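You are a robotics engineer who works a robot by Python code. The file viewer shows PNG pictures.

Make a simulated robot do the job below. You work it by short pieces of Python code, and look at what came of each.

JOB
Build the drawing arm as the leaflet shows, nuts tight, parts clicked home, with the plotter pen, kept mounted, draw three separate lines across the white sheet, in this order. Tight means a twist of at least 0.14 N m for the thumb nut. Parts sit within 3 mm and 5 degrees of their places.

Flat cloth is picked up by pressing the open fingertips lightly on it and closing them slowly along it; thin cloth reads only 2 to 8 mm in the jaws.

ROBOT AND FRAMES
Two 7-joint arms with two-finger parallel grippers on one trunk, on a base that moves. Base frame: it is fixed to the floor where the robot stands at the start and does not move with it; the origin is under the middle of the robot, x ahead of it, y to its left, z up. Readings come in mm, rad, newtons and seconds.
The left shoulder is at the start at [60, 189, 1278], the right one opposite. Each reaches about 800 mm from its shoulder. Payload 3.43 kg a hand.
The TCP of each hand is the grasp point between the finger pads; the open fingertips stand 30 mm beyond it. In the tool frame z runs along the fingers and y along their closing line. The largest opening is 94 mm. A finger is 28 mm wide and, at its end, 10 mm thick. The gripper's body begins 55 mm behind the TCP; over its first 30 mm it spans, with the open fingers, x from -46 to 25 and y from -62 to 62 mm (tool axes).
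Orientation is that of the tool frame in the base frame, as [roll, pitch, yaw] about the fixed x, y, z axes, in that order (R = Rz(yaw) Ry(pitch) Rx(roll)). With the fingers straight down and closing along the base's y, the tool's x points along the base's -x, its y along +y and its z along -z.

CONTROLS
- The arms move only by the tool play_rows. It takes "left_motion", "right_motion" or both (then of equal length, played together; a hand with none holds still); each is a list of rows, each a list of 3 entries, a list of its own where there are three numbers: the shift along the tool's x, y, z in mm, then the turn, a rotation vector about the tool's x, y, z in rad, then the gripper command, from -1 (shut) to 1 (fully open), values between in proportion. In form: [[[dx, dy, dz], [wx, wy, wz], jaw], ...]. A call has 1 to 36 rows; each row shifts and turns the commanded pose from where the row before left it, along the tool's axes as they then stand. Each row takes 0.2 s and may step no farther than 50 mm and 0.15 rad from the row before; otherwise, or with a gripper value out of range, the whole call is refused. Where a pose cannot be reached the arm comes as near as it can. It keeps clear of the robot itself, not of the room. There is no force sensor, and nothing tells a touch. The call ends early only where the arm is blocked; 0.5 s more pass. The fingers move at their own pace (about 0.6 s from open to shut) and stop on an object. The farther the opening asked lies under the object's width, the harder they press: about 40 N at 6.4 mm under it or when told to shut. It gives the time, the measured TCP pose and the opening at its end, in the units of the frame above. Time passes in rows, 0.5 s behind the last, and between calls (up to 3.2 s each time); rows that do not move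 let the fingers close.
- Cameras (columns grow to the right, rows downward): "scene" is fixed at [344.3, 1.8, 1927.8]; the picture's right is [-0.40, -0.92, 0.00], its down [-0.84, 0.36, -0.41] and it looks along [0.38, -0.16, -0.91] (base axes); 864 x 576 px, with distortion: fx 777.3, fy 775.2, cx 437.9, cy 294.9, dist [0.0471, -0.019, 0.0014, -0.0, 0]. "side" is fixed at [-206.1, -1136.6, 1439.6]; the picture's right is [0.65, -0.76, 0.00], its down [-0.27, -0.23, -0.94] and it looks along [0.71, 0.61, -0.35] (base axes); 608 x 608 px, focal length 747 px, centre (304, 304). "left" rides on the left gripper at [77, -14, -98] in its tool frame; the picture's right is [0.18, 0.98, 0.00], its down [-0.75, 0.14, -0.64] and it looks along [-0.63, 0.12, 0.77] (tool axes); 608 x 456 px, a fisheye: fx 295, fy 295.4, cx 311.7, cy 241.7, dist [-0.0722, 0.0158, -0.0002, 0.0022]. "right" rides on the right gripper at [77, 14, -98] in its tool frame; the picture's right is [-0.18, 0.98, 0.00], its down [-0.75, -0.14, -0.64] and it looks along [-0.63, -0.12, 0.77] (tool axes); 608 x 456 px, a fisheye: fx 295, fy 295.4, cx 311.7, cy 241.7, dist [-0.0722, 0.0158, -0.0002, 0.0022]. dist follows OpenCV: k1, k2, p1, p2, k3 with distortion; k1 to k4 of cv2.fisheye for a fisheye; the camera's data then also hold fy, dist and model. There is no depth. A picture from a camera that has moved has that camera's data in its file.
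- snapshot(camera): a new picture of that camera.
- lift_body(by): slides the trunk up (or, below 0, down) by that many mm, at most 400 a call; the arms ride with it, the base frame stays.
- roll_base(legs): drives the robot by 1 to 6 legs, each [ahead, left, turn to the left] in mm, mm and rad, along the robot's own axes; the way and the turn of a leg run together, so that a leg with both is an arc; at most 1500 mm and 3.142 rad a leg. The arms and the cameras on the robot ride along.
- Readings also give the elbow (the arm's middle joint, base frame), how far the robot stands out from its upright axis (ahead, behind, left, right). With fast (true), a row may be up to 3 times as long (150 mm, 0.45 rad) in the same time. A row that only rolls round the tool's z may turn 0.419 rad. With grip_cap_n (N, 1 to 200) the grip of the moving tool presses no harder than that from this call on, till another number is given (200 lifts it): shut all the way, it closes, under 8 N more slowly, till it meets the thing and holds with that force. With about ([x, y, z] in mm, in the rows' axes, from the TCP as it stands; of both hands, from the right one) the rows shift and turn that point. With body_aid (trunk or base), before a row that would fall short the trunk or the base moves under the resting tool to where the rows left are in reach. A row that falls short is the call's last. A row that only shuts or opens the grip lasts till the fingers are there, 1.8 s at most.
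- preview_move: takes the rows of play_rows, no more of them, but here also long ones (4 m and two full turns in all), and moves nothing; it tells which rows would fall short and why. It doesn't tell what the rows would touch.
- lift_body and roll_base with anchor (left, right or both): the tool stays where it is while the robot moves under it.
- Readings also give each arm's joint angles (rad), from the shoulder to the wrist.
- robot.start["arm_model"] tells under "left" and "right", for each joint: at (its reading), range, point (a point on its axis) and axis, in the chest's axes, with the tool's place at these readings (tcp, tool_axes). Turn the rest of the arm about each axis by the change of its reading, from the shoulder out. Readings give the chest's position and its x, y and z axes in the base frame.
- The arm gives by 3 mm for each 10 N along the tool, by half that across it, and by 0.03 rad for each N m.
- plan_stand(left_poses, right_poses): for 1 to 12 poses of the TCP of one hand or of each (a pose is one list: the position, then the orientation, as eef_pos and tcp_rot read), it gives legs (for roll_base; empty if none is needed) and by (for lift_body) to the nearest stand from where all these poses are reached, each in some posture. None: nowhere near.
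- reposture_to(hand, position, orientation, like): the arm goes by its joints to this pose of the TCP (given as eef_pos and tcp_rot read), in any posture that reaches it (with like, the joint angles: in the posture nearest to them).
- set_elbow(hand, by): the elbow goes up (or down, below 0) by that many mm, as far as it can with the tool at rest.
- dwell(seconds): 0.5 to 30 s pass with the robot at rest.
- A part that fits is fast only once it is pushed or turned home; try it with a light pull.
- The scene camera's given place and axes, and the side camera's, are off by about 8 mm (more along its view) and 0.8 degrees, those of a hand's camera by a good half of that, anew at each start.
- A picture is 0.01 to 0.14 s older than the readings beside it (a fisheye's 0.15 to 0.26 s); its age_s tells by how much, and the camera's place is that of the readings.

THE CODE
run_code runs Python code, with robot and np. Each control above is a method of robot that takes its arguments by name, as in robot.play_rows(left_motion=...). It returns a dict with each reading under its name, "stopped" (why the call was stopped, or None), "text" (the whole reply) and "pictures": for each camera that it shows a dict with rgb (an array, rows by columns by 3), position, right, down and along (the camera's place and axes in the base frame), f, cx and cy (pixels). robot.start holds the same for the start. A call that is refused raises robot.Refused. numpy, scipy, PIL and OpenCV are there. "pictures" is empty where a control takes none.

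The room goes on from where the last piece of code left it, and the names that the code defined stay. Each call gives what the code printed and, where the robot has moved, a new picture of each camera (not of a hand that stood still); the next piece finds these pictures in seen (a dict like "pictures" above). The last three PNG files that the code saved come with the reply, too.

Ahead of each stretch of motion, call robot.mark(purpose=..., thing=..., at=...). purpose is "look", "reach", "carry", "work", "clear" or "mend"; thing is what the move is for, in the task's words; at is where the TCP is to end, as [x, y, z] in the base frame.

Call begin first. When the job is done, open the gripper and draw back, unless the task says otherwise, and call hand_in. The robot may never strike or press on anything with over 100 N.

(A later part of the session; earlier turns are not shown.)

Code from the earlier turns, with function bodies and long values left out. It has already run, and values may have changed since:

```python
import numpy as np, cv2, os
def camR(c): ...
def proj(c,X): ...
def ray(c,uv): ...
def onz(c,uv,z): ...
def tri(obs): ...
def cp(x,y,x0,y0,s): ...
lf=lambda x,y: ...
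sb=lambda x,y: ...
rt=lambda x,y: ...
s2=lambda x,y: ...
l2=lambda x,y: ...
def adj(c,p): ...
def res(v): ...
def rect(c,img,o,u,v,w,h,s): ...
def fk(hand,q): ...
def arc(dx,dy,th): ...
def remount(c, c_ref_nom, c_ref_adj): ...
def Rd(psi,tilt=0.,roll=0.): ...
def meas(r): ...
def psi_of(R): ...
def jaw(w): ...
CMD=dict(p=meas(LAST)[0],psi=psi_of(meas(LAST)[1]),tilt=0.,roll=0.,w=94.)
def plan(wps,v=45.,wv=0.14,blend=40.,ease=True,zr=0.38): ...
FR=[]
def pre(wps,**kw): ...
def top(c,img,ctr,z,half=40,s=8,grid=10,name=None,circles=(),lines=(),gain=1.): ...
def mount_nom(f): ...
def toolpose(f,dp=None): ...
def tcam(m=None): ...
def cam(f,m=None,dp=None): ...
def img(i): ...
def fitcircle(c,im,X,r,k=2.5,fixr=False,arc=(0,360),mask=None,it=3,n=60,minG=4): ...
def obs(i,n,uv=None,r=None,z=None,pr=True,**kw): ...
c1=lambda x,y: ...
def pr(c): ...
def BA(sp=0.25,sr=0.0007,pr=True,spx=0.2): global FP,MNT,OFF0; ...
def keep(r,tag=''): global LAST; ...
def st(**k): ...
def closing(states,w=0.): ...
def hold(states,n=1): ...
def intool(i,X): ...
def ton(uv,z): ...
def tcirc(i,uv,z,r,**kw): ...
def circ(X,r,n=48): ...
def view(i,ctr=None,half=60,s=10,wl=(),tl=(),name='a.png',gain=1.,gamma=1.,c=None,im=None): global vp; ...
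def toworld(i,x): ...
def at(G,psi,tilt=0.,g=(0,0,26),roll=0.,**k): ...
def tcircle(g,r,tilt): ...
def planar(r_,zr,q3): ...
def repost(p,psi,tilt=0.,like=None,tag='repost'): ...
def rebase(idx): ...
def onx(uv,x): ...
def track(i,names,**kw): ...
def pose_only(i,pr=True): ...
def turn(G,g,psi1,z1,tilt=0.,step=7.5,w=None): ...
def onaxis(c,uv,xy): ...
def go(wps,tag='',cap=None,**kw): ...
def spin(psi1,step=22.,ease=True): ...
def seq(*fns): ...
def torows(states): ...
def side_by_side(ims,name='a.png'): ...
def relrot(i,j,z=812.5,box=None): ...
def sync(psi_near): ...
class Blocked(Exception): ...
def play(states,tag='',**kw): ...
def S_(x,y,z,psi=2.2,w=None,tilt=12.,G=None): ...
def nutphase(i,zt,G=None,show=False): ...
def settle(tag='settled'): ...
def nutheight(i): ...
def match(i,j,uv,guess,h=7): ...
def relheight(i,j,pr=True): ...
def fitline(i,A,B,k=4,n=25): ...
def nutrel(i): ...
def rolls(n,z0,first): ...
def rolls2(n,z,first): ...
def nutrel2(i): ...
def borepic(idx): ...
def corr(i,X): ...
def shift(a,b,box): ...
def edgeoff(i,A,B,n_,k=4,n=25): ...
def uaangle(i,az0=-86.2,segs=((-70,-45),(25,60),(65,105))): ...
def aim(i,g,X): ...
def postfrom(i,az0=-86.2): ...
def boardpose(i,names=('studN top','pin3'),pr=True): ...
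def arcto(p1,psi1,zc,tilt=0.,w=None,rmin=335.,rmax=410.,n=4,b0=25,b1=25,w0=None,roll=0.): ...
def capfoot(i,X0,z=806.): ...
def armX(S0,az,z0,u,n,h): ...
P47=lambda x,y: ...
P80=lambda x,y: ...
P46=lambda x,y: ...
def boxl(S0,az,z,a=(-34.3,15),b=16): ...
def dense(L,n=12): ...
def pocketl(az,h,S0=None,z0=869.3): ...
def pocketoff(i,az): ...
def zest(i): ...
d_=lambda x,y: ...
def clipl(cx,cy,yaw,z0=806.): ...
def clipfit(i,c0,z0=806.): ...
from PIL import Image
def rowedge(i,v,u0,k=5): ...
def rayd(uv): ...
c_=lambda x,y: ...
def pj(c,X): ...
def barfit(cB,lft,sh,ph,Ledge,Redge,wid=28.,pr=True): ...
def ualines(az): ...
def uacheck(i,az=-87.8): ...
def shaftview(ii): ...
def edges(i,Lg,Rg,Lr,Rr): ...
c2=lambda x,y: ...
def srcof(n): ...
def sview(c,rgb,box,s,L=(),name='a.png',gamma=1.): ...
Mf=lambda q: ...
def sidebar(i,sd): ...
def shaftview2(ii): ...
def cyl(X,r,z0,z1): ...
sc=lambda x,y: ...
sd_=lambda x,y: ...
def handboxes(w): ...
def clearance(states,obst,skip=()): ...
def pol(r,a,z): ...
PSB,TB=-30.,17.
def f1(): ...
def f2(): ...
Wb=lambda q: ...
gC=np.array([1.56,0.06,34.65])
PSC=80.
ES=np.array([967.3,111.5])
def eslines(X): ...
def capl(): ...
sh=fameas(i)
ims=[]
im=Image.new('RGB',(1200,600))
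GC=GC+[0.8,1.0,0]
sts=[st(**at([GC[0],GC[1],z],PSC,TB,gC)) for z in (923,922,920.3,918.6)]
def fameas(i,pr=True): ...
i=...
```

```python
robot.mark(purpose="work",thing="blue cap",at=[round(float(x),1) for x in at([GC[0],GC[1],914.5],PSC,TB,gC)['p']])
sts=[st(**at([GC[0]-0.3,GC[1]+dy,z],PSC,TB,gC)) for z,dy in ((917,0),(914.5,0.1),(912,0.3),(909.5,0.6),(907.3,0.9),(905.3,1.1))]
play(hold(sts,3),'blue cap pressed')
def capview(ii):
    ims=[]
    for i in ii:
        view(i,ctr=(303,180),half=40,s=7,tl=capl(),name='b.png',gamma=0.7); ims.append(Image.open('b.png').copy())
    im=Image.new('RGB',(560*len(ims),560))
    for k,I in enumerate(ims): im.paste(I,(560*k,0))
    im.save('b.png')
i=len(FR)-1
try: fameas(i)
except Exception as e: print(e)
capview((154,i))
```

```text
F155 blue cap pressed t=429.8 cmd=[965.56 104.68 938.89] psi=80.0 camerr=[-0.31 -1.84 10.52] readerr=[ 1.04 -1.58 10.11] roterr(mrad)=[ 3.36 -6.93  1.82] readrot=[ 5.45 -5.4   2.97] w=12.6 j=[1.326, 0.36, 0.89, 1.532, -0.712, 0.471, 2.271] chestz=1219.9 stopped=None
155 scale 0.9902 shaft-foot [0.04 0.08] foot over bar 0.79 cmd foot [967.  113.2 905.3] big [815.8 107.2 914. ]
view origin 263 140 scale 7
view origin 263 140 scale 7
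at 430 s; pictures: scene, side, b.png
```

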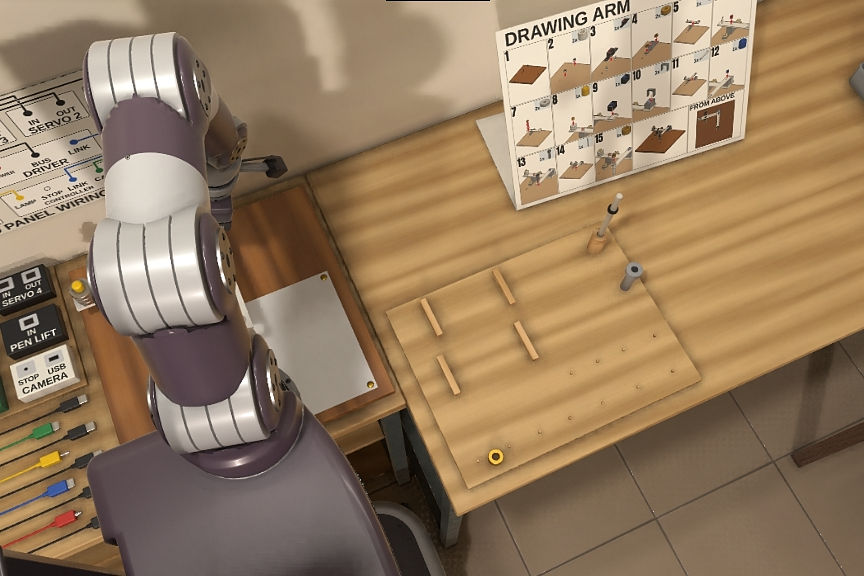

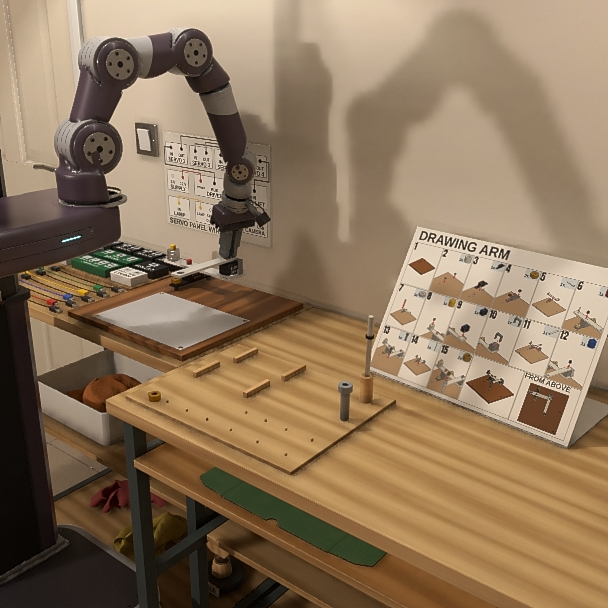

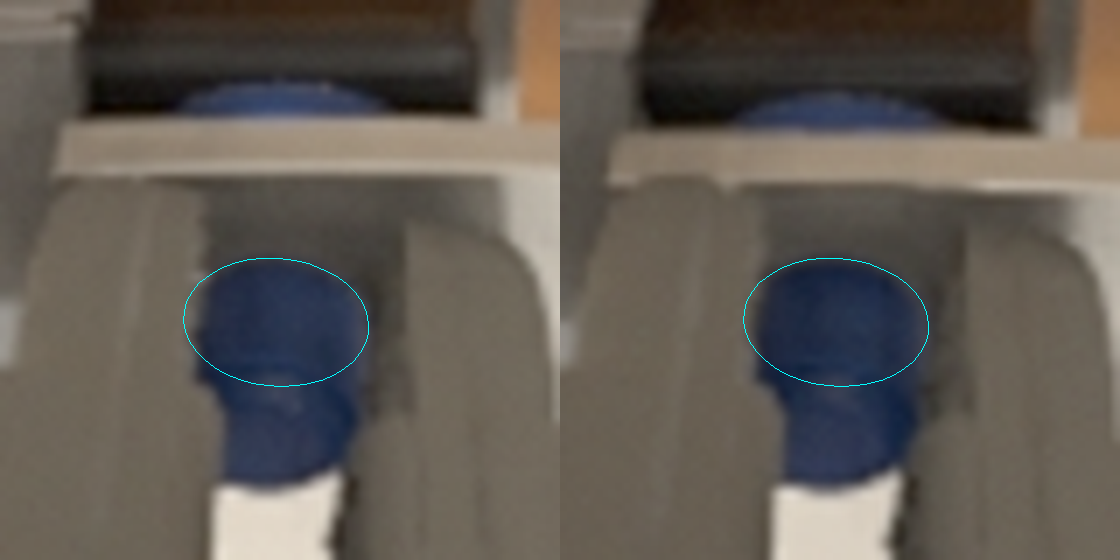

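```python
robot.mark(purpose="work",thing="blue cap",at=[round(float(x),1) for x in at([GC[0],GC[1],915],PSC,TB,gC)['p']])
sts=[st(**at([GC[0]-0.3,GC[1]+dy,z],PSC,TB,gC)) for z,dy in ((908,0.8),(911,0.4),(913.5,0.1),(915.3,0),(916.4,0))]
play(hold(sts,3),'blue cap pull')
i=len(FR)-1
try: fameas(i)
except Exception as e: print(e)
def nearedge(i):
    return [round(float(edges(img(i),np.array([[u,159.]]),np.array([[0,1.]]),4)[0][0,1]),2) for u in (285,300,315,330)]
print([nearedge(k) for k in (154,155,i)])
capview((154,155,i))
```

```text
F156 blue cap pull t=431.5 cmd=[965.56 103.58 949.99] psi=80.0 camerr=[ 0.54  0.58 -0.58] readerr=[ 0.64 -0.38  0.51] roterr(mrad)=[-2.05  3.75  3.63] readrot=[1.05 4.28 3.67] w=12.6 j=[1.33, 0.353, 0.885, 1.545, -0.696, 0.473, 2.251] chestz=1220.0 stopped=None
156 scale 0.9868 shaft-foot [ 0.14 -0.35] foot over bar 0.34 cmd foot [967.  112.1 916.4] big [815.9 108.4 914. ]
[[156.38, 156.25, 156.38, 156.5], [158.12, 158.75, 158.62, 159.12], [158.38, 158.75, 158.62, 158.88]]
view origin 263 140 scale 7
view origin 263 140 scale 7
view origin 263 140 scale 7
at 432 s; pictures: scene, side, b.png
```

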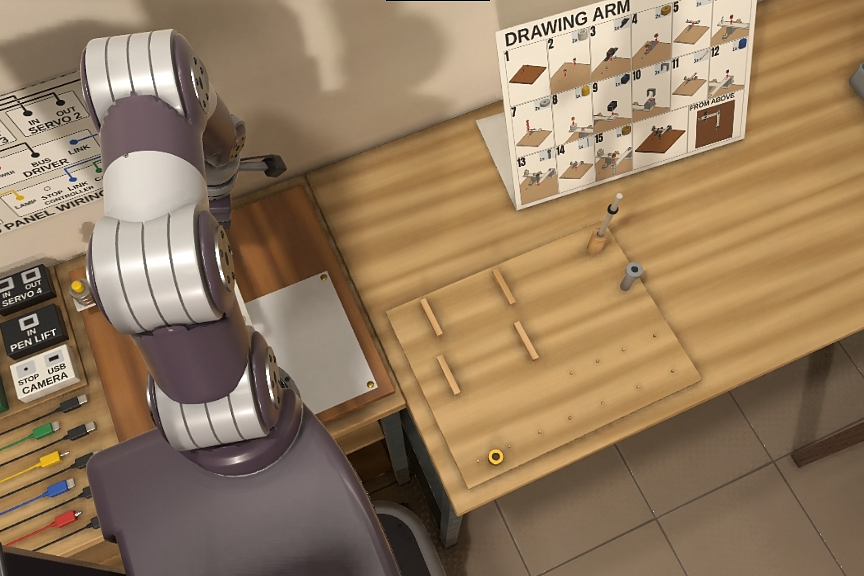

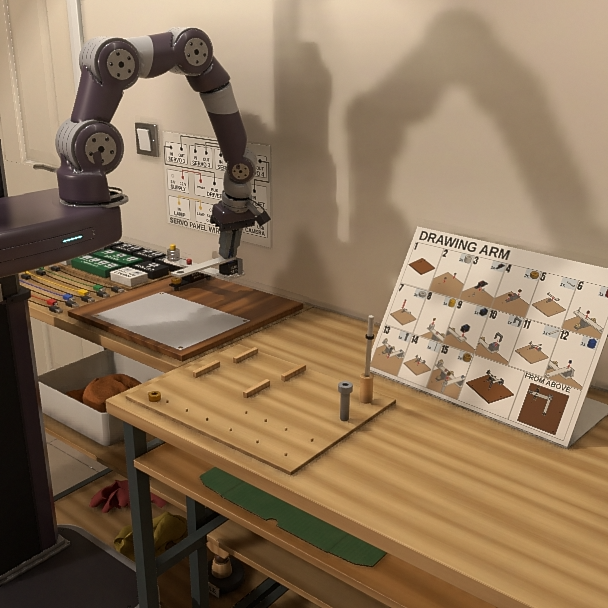

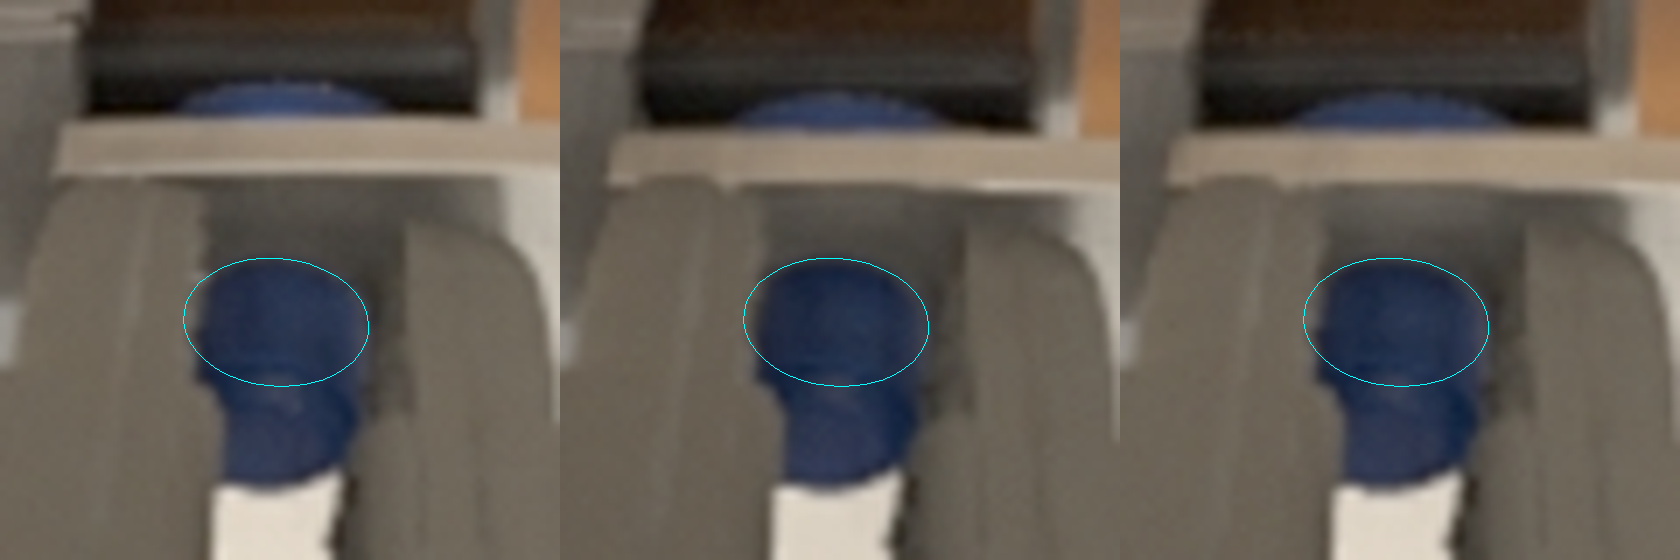

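```python
for i in list(range(77,90))+list(range(108,118))+list(range(152,157)):
    f=FR[i]; d=f.get('dp'); 
    print(i,f['tag'].ljust(24),'cmd z %.1f'%f['cmd']['p'][2],'read-cmd %.1f'%(f['p'][2]-f['cmd']['p'][2]),'est-cmd %.1f'%(toolpose(f)[0][2]-f['cmd']['p'][2]),'est %.1f'%toolpose(f)[0][2],'dp' if d is not None else '', f['w'])
```

```text
77 over red cap             cmd z 866.0 read-cmd 0.4 est-cmd -1.1 est 864.9  26.6
78 grip red cap             cmd z 840.8 read-cmd 1.3 est-cmd 0.0 est 840.8  12.6
79 red cap over shaft       cmd z 935.0 read-cmd 0.7 est-cmd -0.1 est 934.9  12.6
80 settled                  cmd z 935.0 read-cmd 0.7 est-cmd 0.2 est 935.2 dp 12.6
81 red cap on shaft         cmd z 907.0 read-cmd 2.3 est-cmd 2.6 est 909.6 dp 12.6
82 red cap press            cmd z 901.0 read-cmd 5.7 est-cmd 5.3 est 906.3 dp 12.6
83 red cap press 2          cmd z 896.5 read-cmd 8.7 est-cmd 8.5 est 905.0 dp 12.6
84 red cap press 3          cmd z 894.0 read-cmd 11.1 est-cmd 11.0 est 905.0 dp 12.5
85 red cap pull             cmd z 907.0 read-cmd 1.9 est-cmd 0.4 est 907.4 dp 12.6
86 settled                  cmd z 907.0 read-cmd 1.6 est-cmd 0.9 est 907.9 dp 12.6
87 red cap clear            cmd z 922.0 read-cmd 0.9 est-cmd 0.6 est 922.6 dp 12.6
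88 red cap press again      cmd z 898.0 read-cmd 8.4 est-cmd 7.1 est 905.1 dp 12.6
89 red cap pull 2           cmd z 906.3 read-cmd 0.1 est-cmd -1.0 est 905.3 dp 12.6
108 over yellow cap          cmd z 864.0 read-cmd 0.7 est-cmd 2.1 est 866.1  26.2
109 grip yellow cap          cmd z 839.5 read-cmd 1.5 est-cmd 0.9 est 840.4  12.9
110 yellow cap over post     cmd z 958.7 read-cmd 1.2 est-cmd 0.6 est 959.2 dp 12.9
111 yellow cap near          cmd z 939.0 read-cmd 1.0 est-cmd -0.2 est 938.8 dp 12.9
112 yellow cap pressed       cmd z 924.3 read-cmd 9.5 est-cmd 7.9 est 932.2 dp 12.9
113 yellow cap pull          cmd z 933.8 read-cmd 0.9 est-cmd 1.7 est 935.4 dp 12.9
114 yellow cap clear         cmd z 947.0 read-cmd 1.7 est-cmd 0.8 est 947.8 dp 12.9
115 yellow cap near 2        cmd z 939.5 read-cmd 1.1 est-cmd 0.4 est 939.9 dp 12.9
116 yellow cap pressed 2     cmd z 922.3 read-cmd 9.9 est-cmd 8.9 est 931.2 dp 12.9
117 yellow cap pull 2        cmd z 932.4 read-cmd -0.0 est-cmd -0.4 est 932.0 dp 12.9
152 blue cap over shaft      cmd z 973.6 read-cmd 1.5 est-cmd -0.7 est 972.9  12.6
153 blue cap near            cmd z 956.9 read-cmd 1.6 est-cmd 1.0 est 957.9  12.6
154 blue cap on shaft        cmd z 952.2 read-cmd 0.0 est-cmd -0.3 est 951.9  12.6
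155 blue cap pressed         cmd z 938.9 read-cmd 10.1 est-cmd 10.5 est 949.4  12.6
156 blue cap pull            cmd z 950.0 read-cmd 0.5 est-cmd -0.6 est 949.4  12.6
at 432 s; pictures: none, as the robot has not moved
```

```python
robot.mark(purpose="work",thing="blue cap",at=[round(float(x),1) for x in at([GC[0],GC[1],915],PSC,TB,gC)['p']])
sts=[st(**at([GC[0]-0.3,GC[1],z],PSC,TB,gC)) for z in (917.1,917.7)]
play(hold(sts,2),'blue cap pull 2')
i=len(FR)-1
try: fameas(i)
except Exception as e: print(e)
print([nearedge(k) for k in (154,155,156,i)])
capview((155,156,i))
```

```text
F157 blue cap pull 2 t=432.4 cmd=[965.56 103.58 951.29] psi=80.0 camerr=[-0.69 -1.7  -0.55] readerr=[-0.46 -0.38  0.11] roterr(mrad)=[1.14 3.32 2.34] readrot=[0.72 2.39 2.09] w=12.6 j=[1.326, 0.347, 0.881, 1.55, -0.691, 0.478, 2.25] chestz=1220.1 stopped=None
157 scale 1.0003 shaft-foot [0.4  0.16] foot over bar 3.19 cmd foot [967.  112.1 917.7] big [816.8 105.7 914. ]
[[156.38, 156.25, 156.38, 156.5], [158.12, 158.75, 158.62, 159.12], [158.38, 158.75, 158.62, 158.88], [155.62, 162.62, 155.75, 156.0]]
view origin 263 140 scale 7
view origin 263 140 scale 7
view origin 263 140 scale 7
at 432 s; pictures: scene, side, b.png
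```

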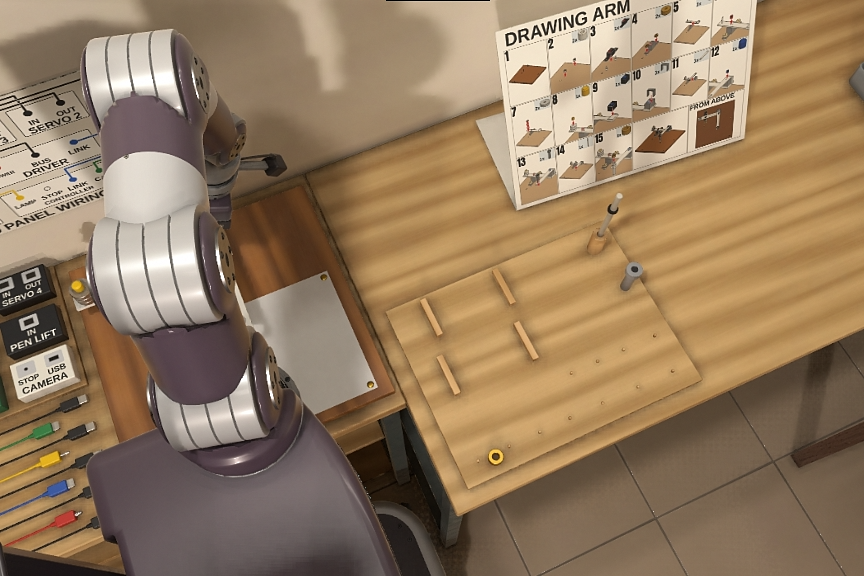

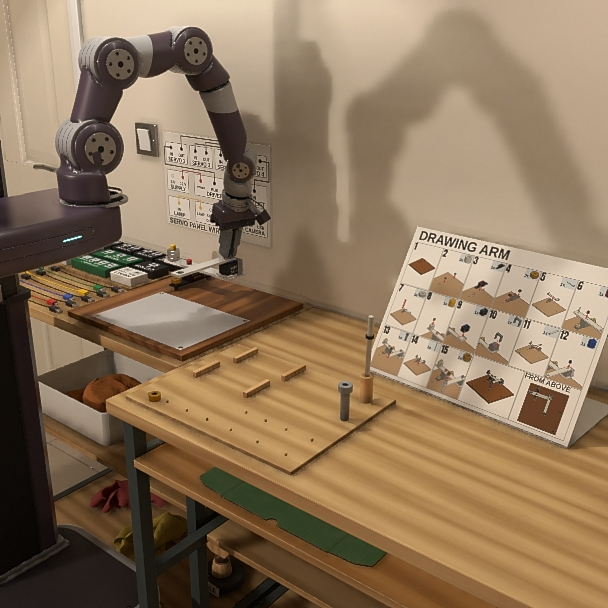

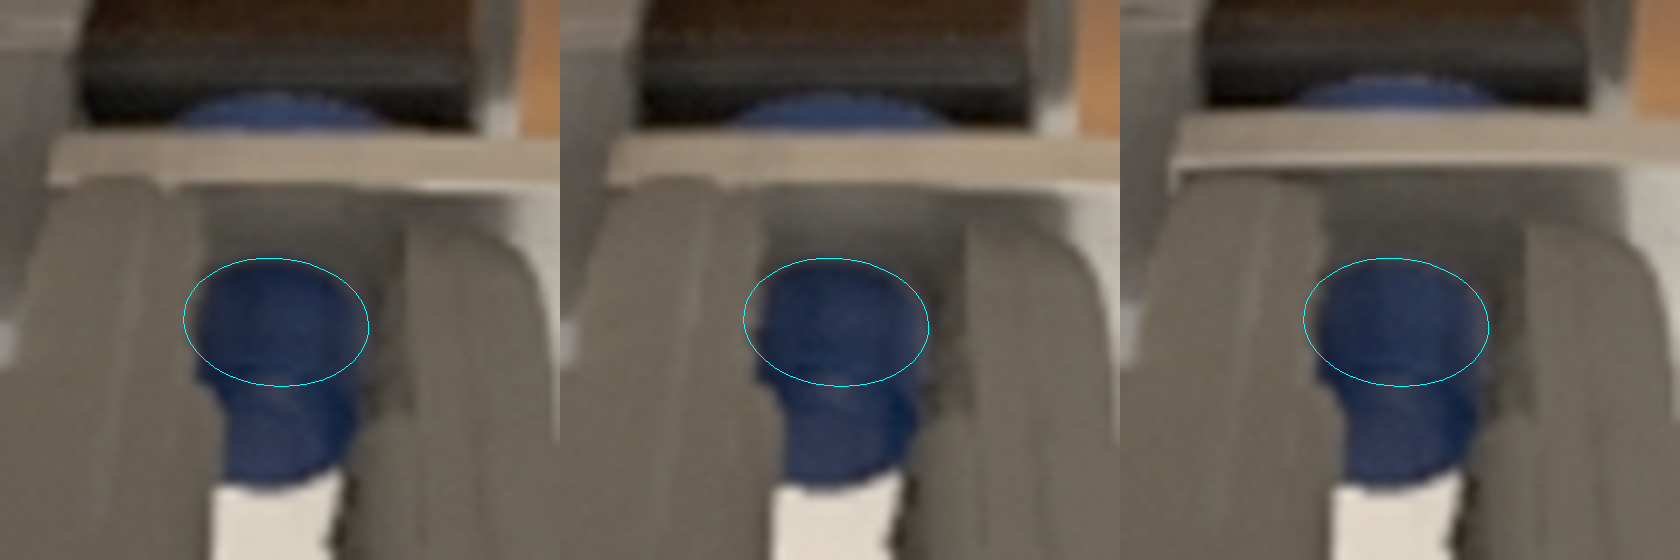

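```python
robot.mark(purpose="work",thing="blue cap",at=[round(float(x),1) for x in at([967.1,112.1,923.3],PSC,TB,gC)['p']])
sts=[st(**at([967.1,112.1,z],PSC,TB,gC)) for z in (921,926,930,930,927,924.3,923.3)]
play(hold(sts,2),'blue cap clear')
i=len(FR)-1
fameas(i); print([nearedge(k) for k in (i,)])
capview((153,i))
```

```text
F158 blue cap clear t=434.3 cmd=[965.66 103.58 956.89] psi=80.0 camerr=[-1.47 -0.48  0.53] readerr=[-0.16  0.22  1.51] roterr(mrad)=[-0.09  2.64  3.53] readrot=[0.72 2.39 2.09] w=12.6 j=[1.326, 0.332, 0.873, 1.562, -0.677, 0.487, 2.232] chestz=1220.0 stopped=None
158 scale 0.9924 shaft-foot [1.05 0.38] foot over bar 8.92 cmd foot [967.1 112.1 923.3] big [815.8 107.2 914. ]
[[156.62, 156.5, 156.75, 156.88]]
view origin 263 140 scale 7
view origin 263 140 scale 7
at 434 s; pictures: scene, left, side, b.png
```

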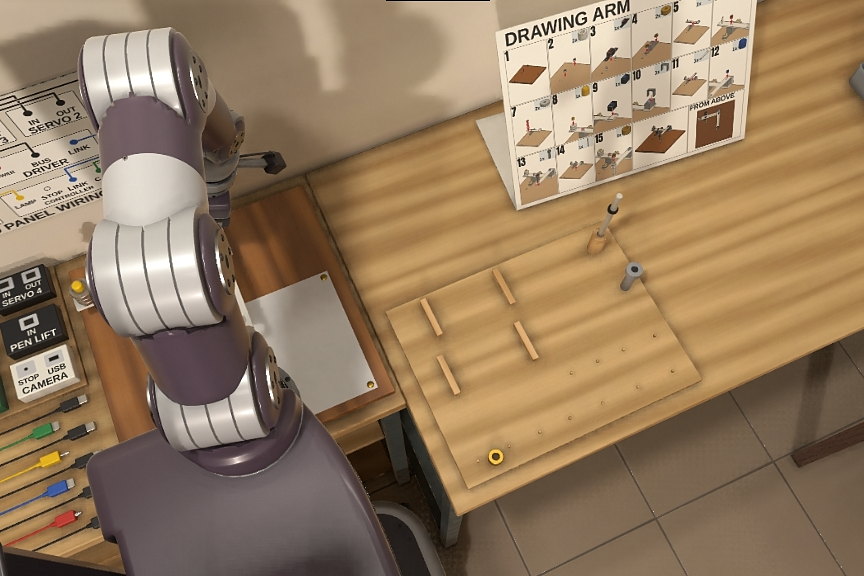

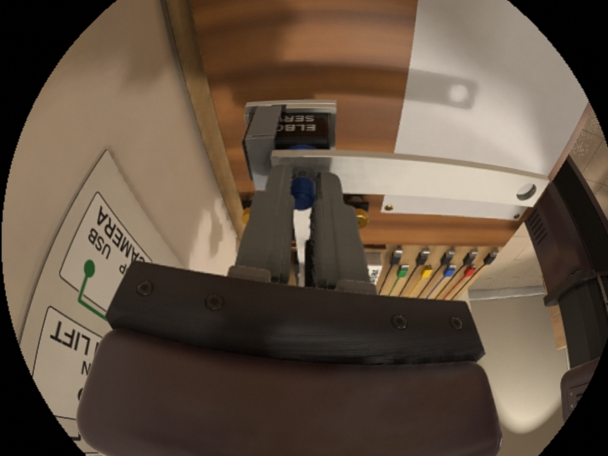

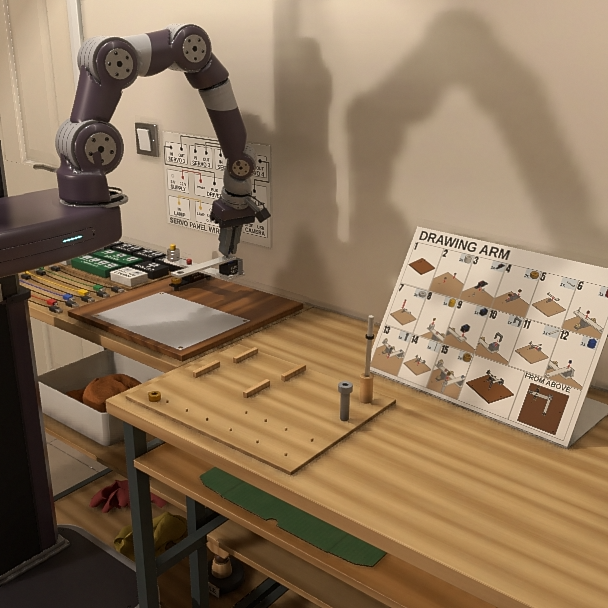

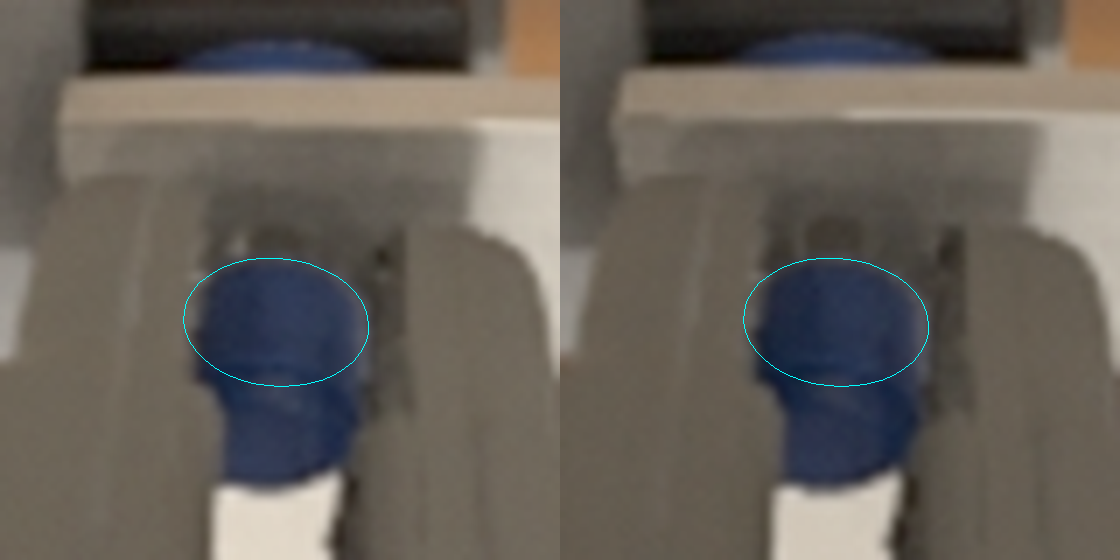

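```python
robot.mark(purpose="work",thing="blue cap",at=[round(float(x),1) for x in at([967.3,112.2,914.5],PSC,TB,gC)['p']])
sts=[st(**at([x,112.2+dy,z],PSC,TB,gC)) for z,dy,x in ((923,0,967.6),(921.8,0,967.6),(920,0,967.6),(917.5,0,967.5),(914.5,0.1,967.3),(912,0.3,967.3),(909.5,0.6,967.3),(907.3,0.9,967.3),(905.3,1.0,967.3))]
play(hold(sts,3),'blue cap pressed 2')
i=len(FR)-1
fameas(i); print(nearedge(i))
if abs(np.median(nearedge(i))-158.7)<0.6:
    sts=[st(**at([967.2,112.1+dy,z],PSC,TB,gC)) for z,dy in ((908,0.8),(911,0.4),(913.5,0.1),(915.2,0),(916.3,0))]
    play(hold(sts,3),'blue cap pull 3')
    j=len(FR)-1
    fameas(j); print(nearedge(j))
    capview((155,i,j))
else: capview((155,i))
```

```text
F159 blue cap pressed 2 t=436.8 cmd=[965.86 104.68 938.89] psi=80.0 camerr=[-0.23 -0.96 10.32] readerr=[ 0.44 -1.98 10.61] roterr(mrad)=[ 4.4  -5.62  3.01] readrot=[ 5.45 -5.4   3.97] w=12.6 j=[1.326, 0.36, 0.894, 1.527, -0.707, 0.476, 2.265] chestz=1220.2 stopped=None
159 scale 0.9928 shaft-foot [0.01 0.3 ] foot over bar 0.88 cmd foot [967.3 113.2 905.3] big [816.5 107.1 914. ]
[158.75, 158.75, 158.62, 159.12]
F160 blue cap pull 3 t=438.8 cmd=[965.76 103.58 949.89] psi=80.0 camerr=[-0.62  0.5   1.01] readerr=[-0.66 -0.28  2.31] roterr(mrad)=[-0.37 -1.22  3.79] readrot=[ 0.03 -1.55  4.86] w=12.5 j=[1.326, 0.342, 0.892, 1.543, -0.696, 0.473, 2.255] chestz=1219.7 stopped=None
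160 scale 0.9893 shaft-foot [0.51 0.39] foot over bar 2.12 cmd foot [967.2 112.1 916.3] big [815.9 107.7 914. ]
[157.0, 157.38, 157.25, 157.38]
view origin 263 140 scale 7
view origin 263 140 scale 7
view origin 263 140 scale 7
at 439 s; pictures: scene, left, side, b.png
```

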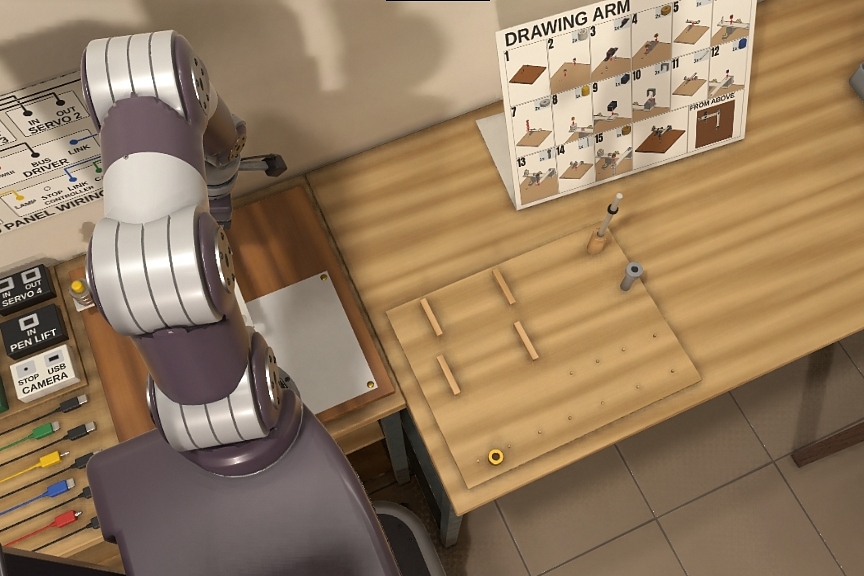

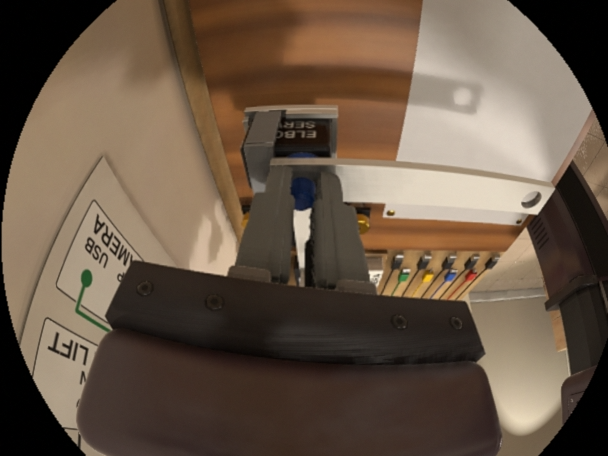

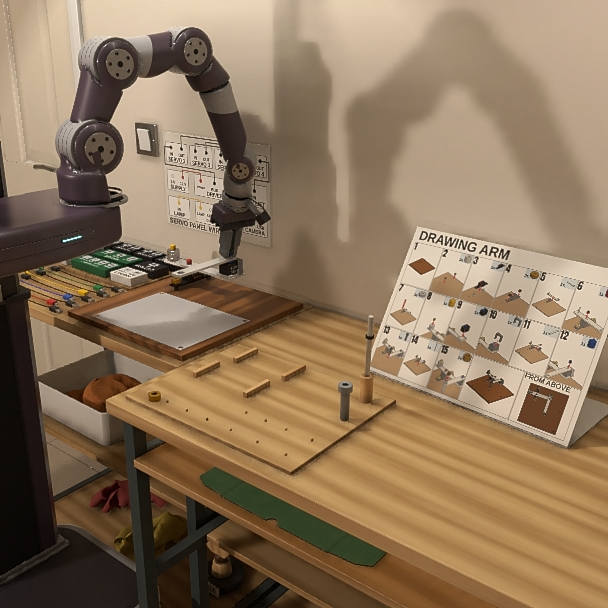

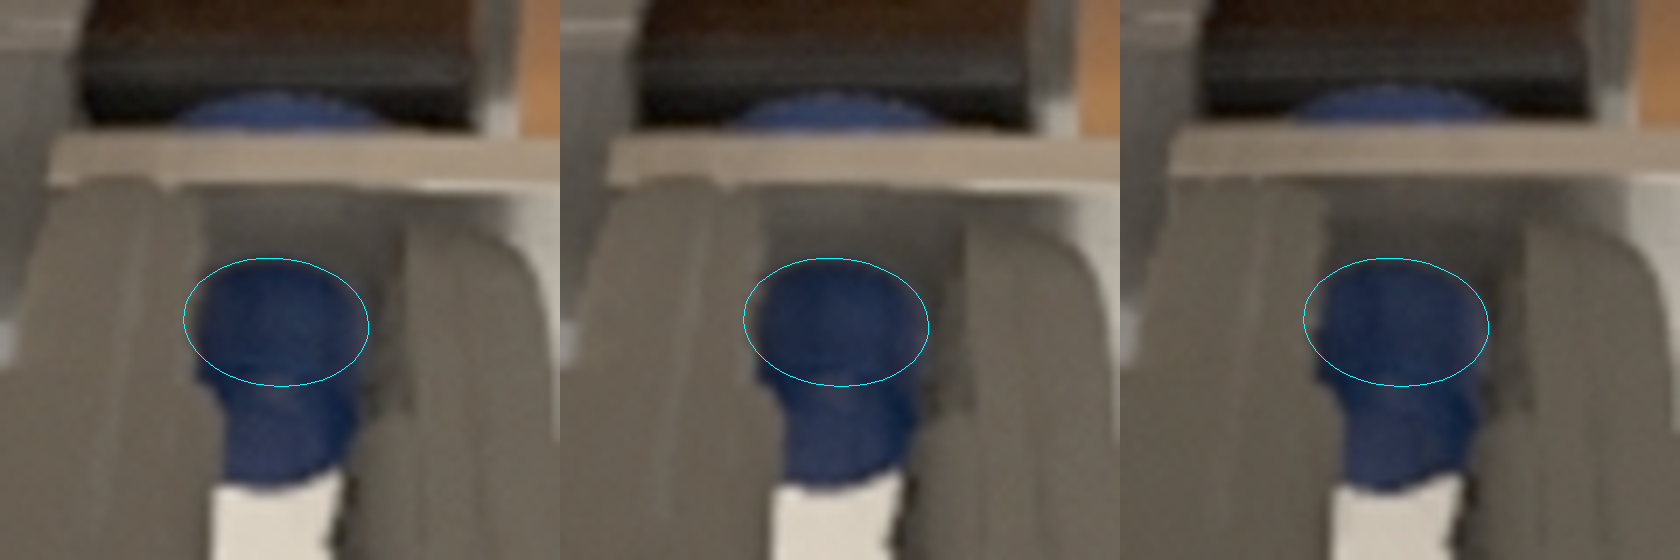

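```python
g30=np.array([0,0,30.])
Ga=CMD['p']+CMD['R']@g30; Gb=np.array([967.6,111.5,919.0]); print(Ga)
robot.mark(purpose="mend",thing="blue cap",at=[967.6,111.5,949.0])
sts=[st(w=22),st(w=22)]+[st(**at(Ga+(Gb-Ga)*t,PSC,TB*(1-t),g30),w=22) for t in (0.1,0.3,0.52,0.74,0.92,1.0)]
play(hold(sts,3),'blue cap hand upright')
i=len(FR)-1
view(i,ctr=(303,190),half=45,s=10,name='b.png',gamma=0.7,wl=[circ(np.array([967,112.3,914.]),7),circ(np.array([967,112.3,926.]),7)])
try: fameas(i)
except Exception as e: print(e)
```

```text
[967.28 112.22 921.2 ]
F161 blue cap hand upright t=441.4 cmd=[967.6 111.5 949. ] psi=80.0 camerr=[-0.15 -0.    0.39] readerr=[0.7 0.6 1.6] roterr(mrad)=[ 1.2  -1.51  4.45] readrot=[ 1.53 -2.9   4.33] w=21.5 j=[1.525, 0.442, 0.679, 1.686, -0.005, 0.332, 1.421] chestz=1219.6 stopped=None
view origin 258 145 scale 10
161 scale 1.0065 shaft-foot [-1.16  2.13] foot over bar 1.64 cmd foot [967.3 110.  914.4] big [817.3 105.3 914. ]
at 441 s; pictures: scene, left, side, b.png
```

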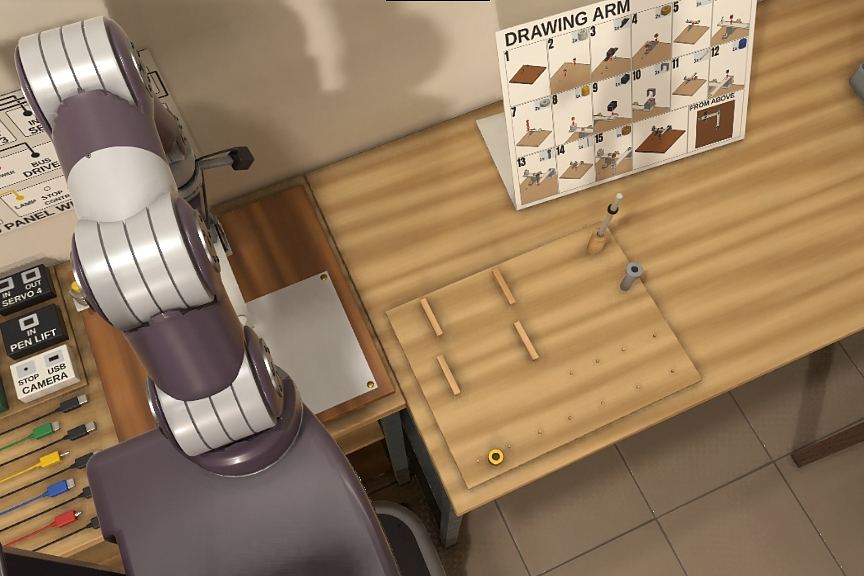

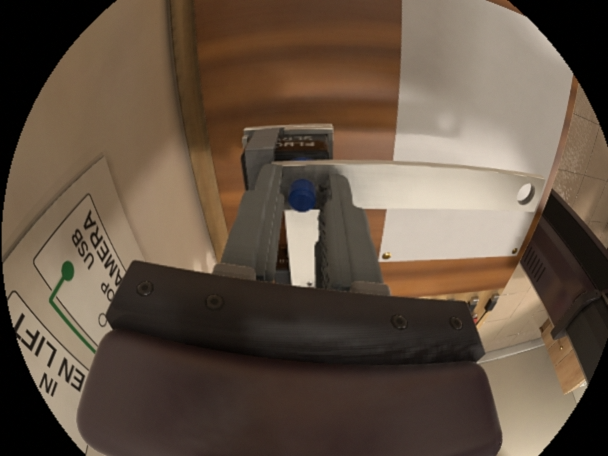

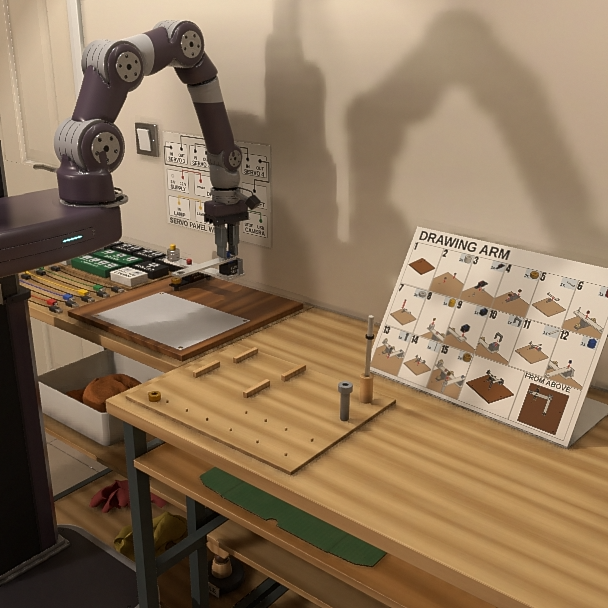

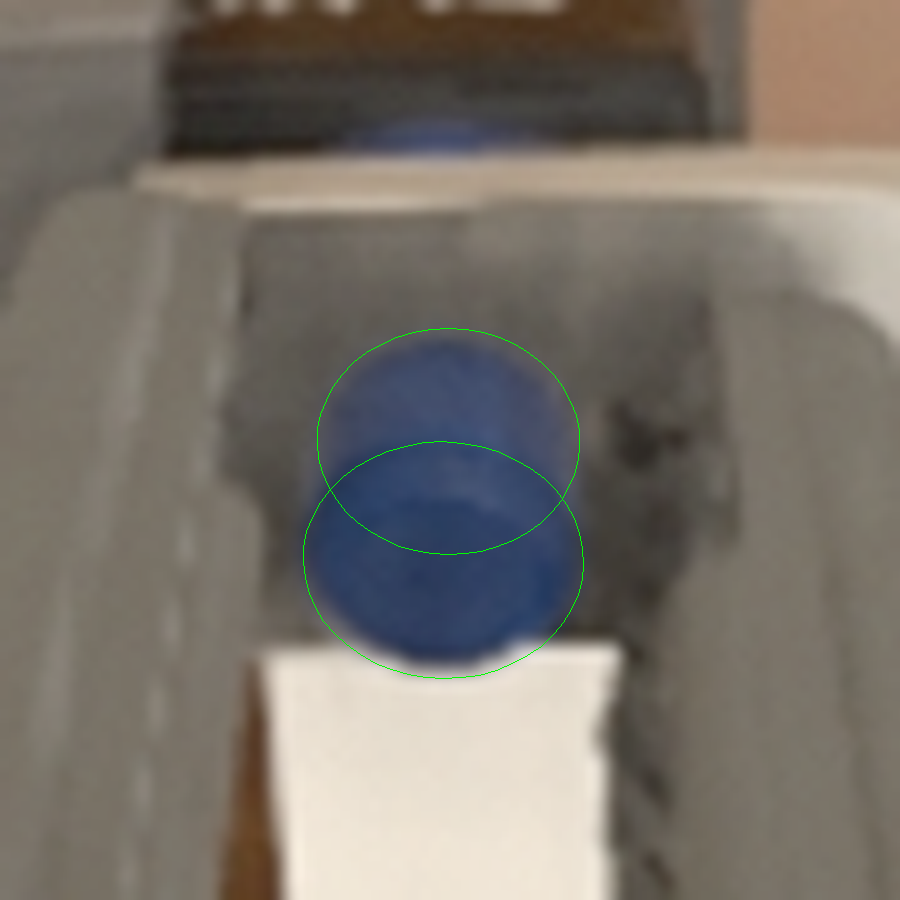

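```python
robot.mark(purpose="mend",thing="blue cap",at=[967.3,112.0,957.8])
PB=np.array([967.3,112.0,948.8])
sts=hold([st(p=PB,w=22),st(p=PB,w=0)],2)
play(sts,'blue cap regrip',grip_cap_n=40)
i0=len(FR)-1
sts=[st(p=PB+[0,0,dz]) for dz in (3,9,15,15,12,9.8,9)]
play(hold(sts,2),'blue cap clear 2')
i=len(FR)-1
gC=np.array([0.,0,34.6])
fameas(i0); fameas(i)
Rc=np.diag([1.,1,-1])
capview((i0,i))
def nearedge(i,v=160,k=4):
    return [round(float(edges(img(i),np.array([[u,float(v)]]),np.array([[0,1.]]),k)[0][0,1]),2) for u in (285,292,315,322)]
print(nearedge(i0),nearedge(i,152))
```

```text
F162 blue cap regrip t=442.5 cmd=[967.3 112.  948.8] psi=80.0 camerr=[-0.34 -0.3   0.09] readerr=[0.5 0.3 1.3] roterr(mrad)=[ 1.2  -0.41  4.23] readrot=[ 1.7  -1.91  4.33] w=12.8 j=[1.525, 0.443, 0.681, 1.686, -0.007, 0.332, 1.419] chestz=1219.6 stopped=None
F163 blue cap clear 2 t=444.4 cmd=[967.3 112.  957.8] psi=80.0 camerr=[1.22 0.04 1.53] readerr=[0.6 0.7 1.9] roterr(mrad)=[ 1.63 -2.51  3.51] readrot=[ 1.7  -1.91  4.33] w=12.8 j=[1.525, 0.419, 0.672, 1.698, -0.007, 0.351, 1.419] chestz=1219.6 stopped=None
162 scale 0.995 shaft-foot [ 0.7 -0.1] foot over bar -0.39 cmd foot [967.3 112.  914.2] big [817.2 105.8 914. ]
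163 scale 0.9901 shaft-foot [ 0.38 -0.59] foot over bar 9.28 cmd foot [967.3 112.  923.2] big [817.8 106.1 914. ]
view origin 263 140 scale 7
view origin 263 140 scale 7
[161.25, 161.25, 160.25, 160.12] [153.88, 153.12, 152.62, 152.62]
at 444 s; pictures: scene, left, side, b.png
```

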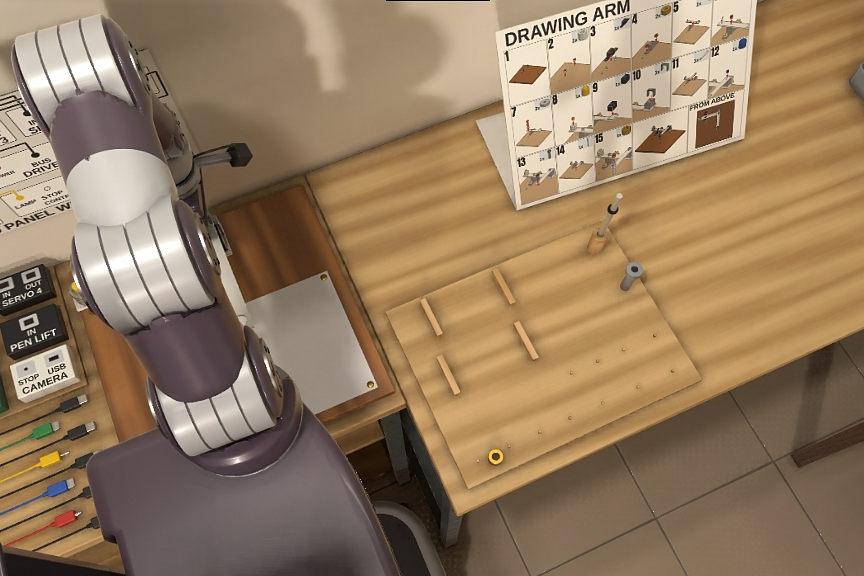

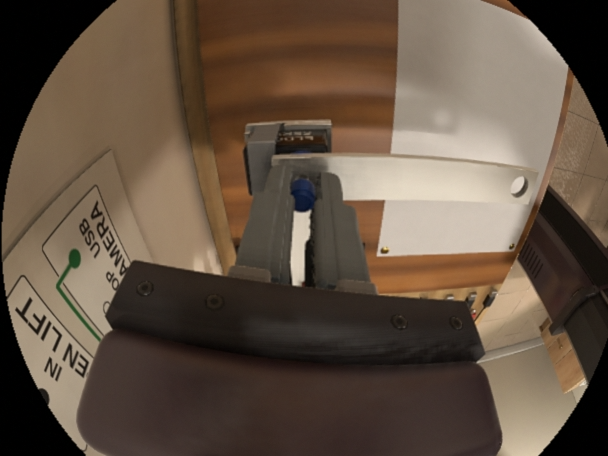

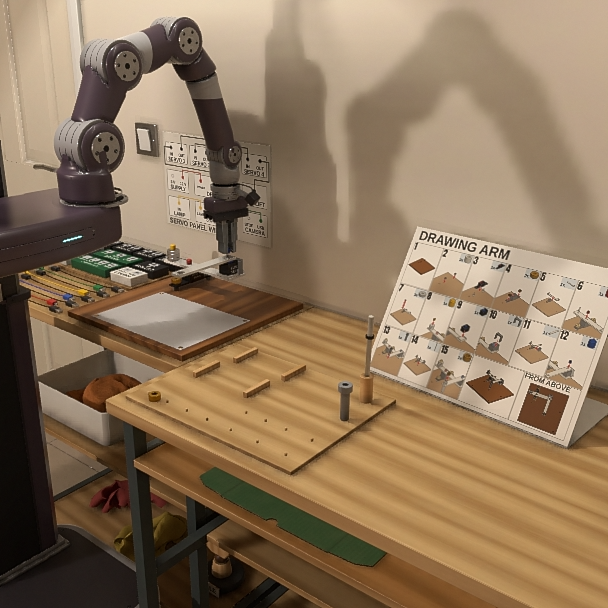

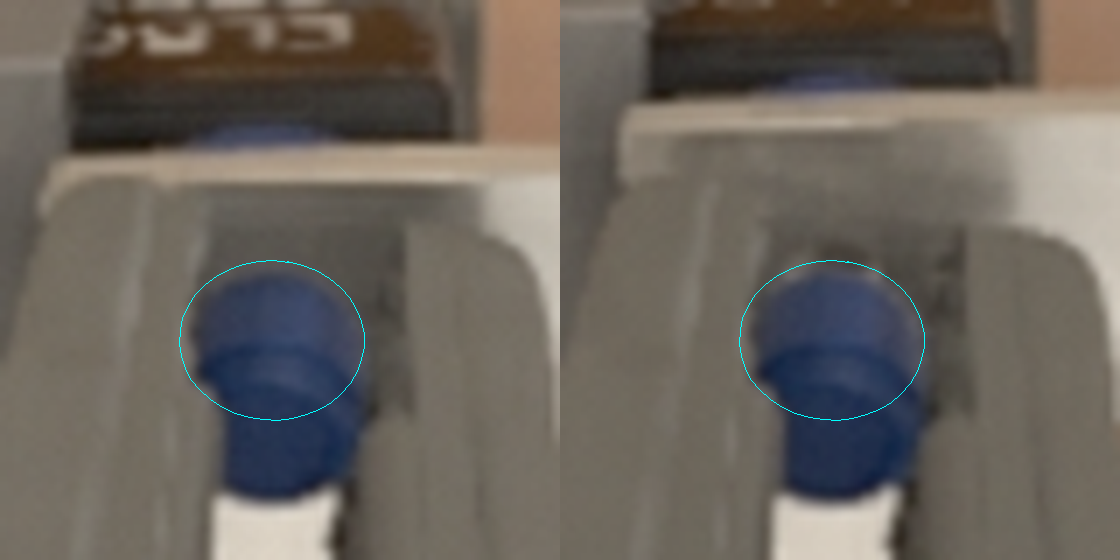

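```python
PB=np.array([967.1,111.6,948.8])
robot.mark(purpose="work",thing="blue cap",at=[967.1,111.6,948.5])
sts=[st(p=PB+[0,0,dz]) for dz in (8.5,7,5,2.5,0,-2.5,-5,-7.5,-9.7)]
play(hold(sts,3),'blue cap pressed 3')
i=len(FR)-1
fameas(i); print(nearedge(162),nearedge(i))
capview((162,i))
```

```text
F164 blue cap pressed 3 t=446.9 cmd=[967.1 111.6 939.1] psi=80.0 camerr=[ 2.26 -0.85 10.25] readerr=[ 2.3 -0.1  9.7] roterr(mrad)=[ 0.7  -7.92  3.41] readrot=[ 1.65 -8.    3.32] w=12.8 j=[1.525, 0.456, 0.681, 1.674, -0.005, 0.325, 1.419] chestz=1219.2 stopped=None
164 scale 0.9885 shaft-foot [-0.15 -0.19] foot over bar -0.82 cmd foot [967.1 111.6 904.5] big [818.1 104.6 914. ]
[161.25, 161.25, 160.25, 160.12] [161.75, 161.5, 160.5, 160.25]
view origin 263 140 scale 7
view origin 263 140 scale 7
at 447 s; pictures: scene, left, side, b.png
```

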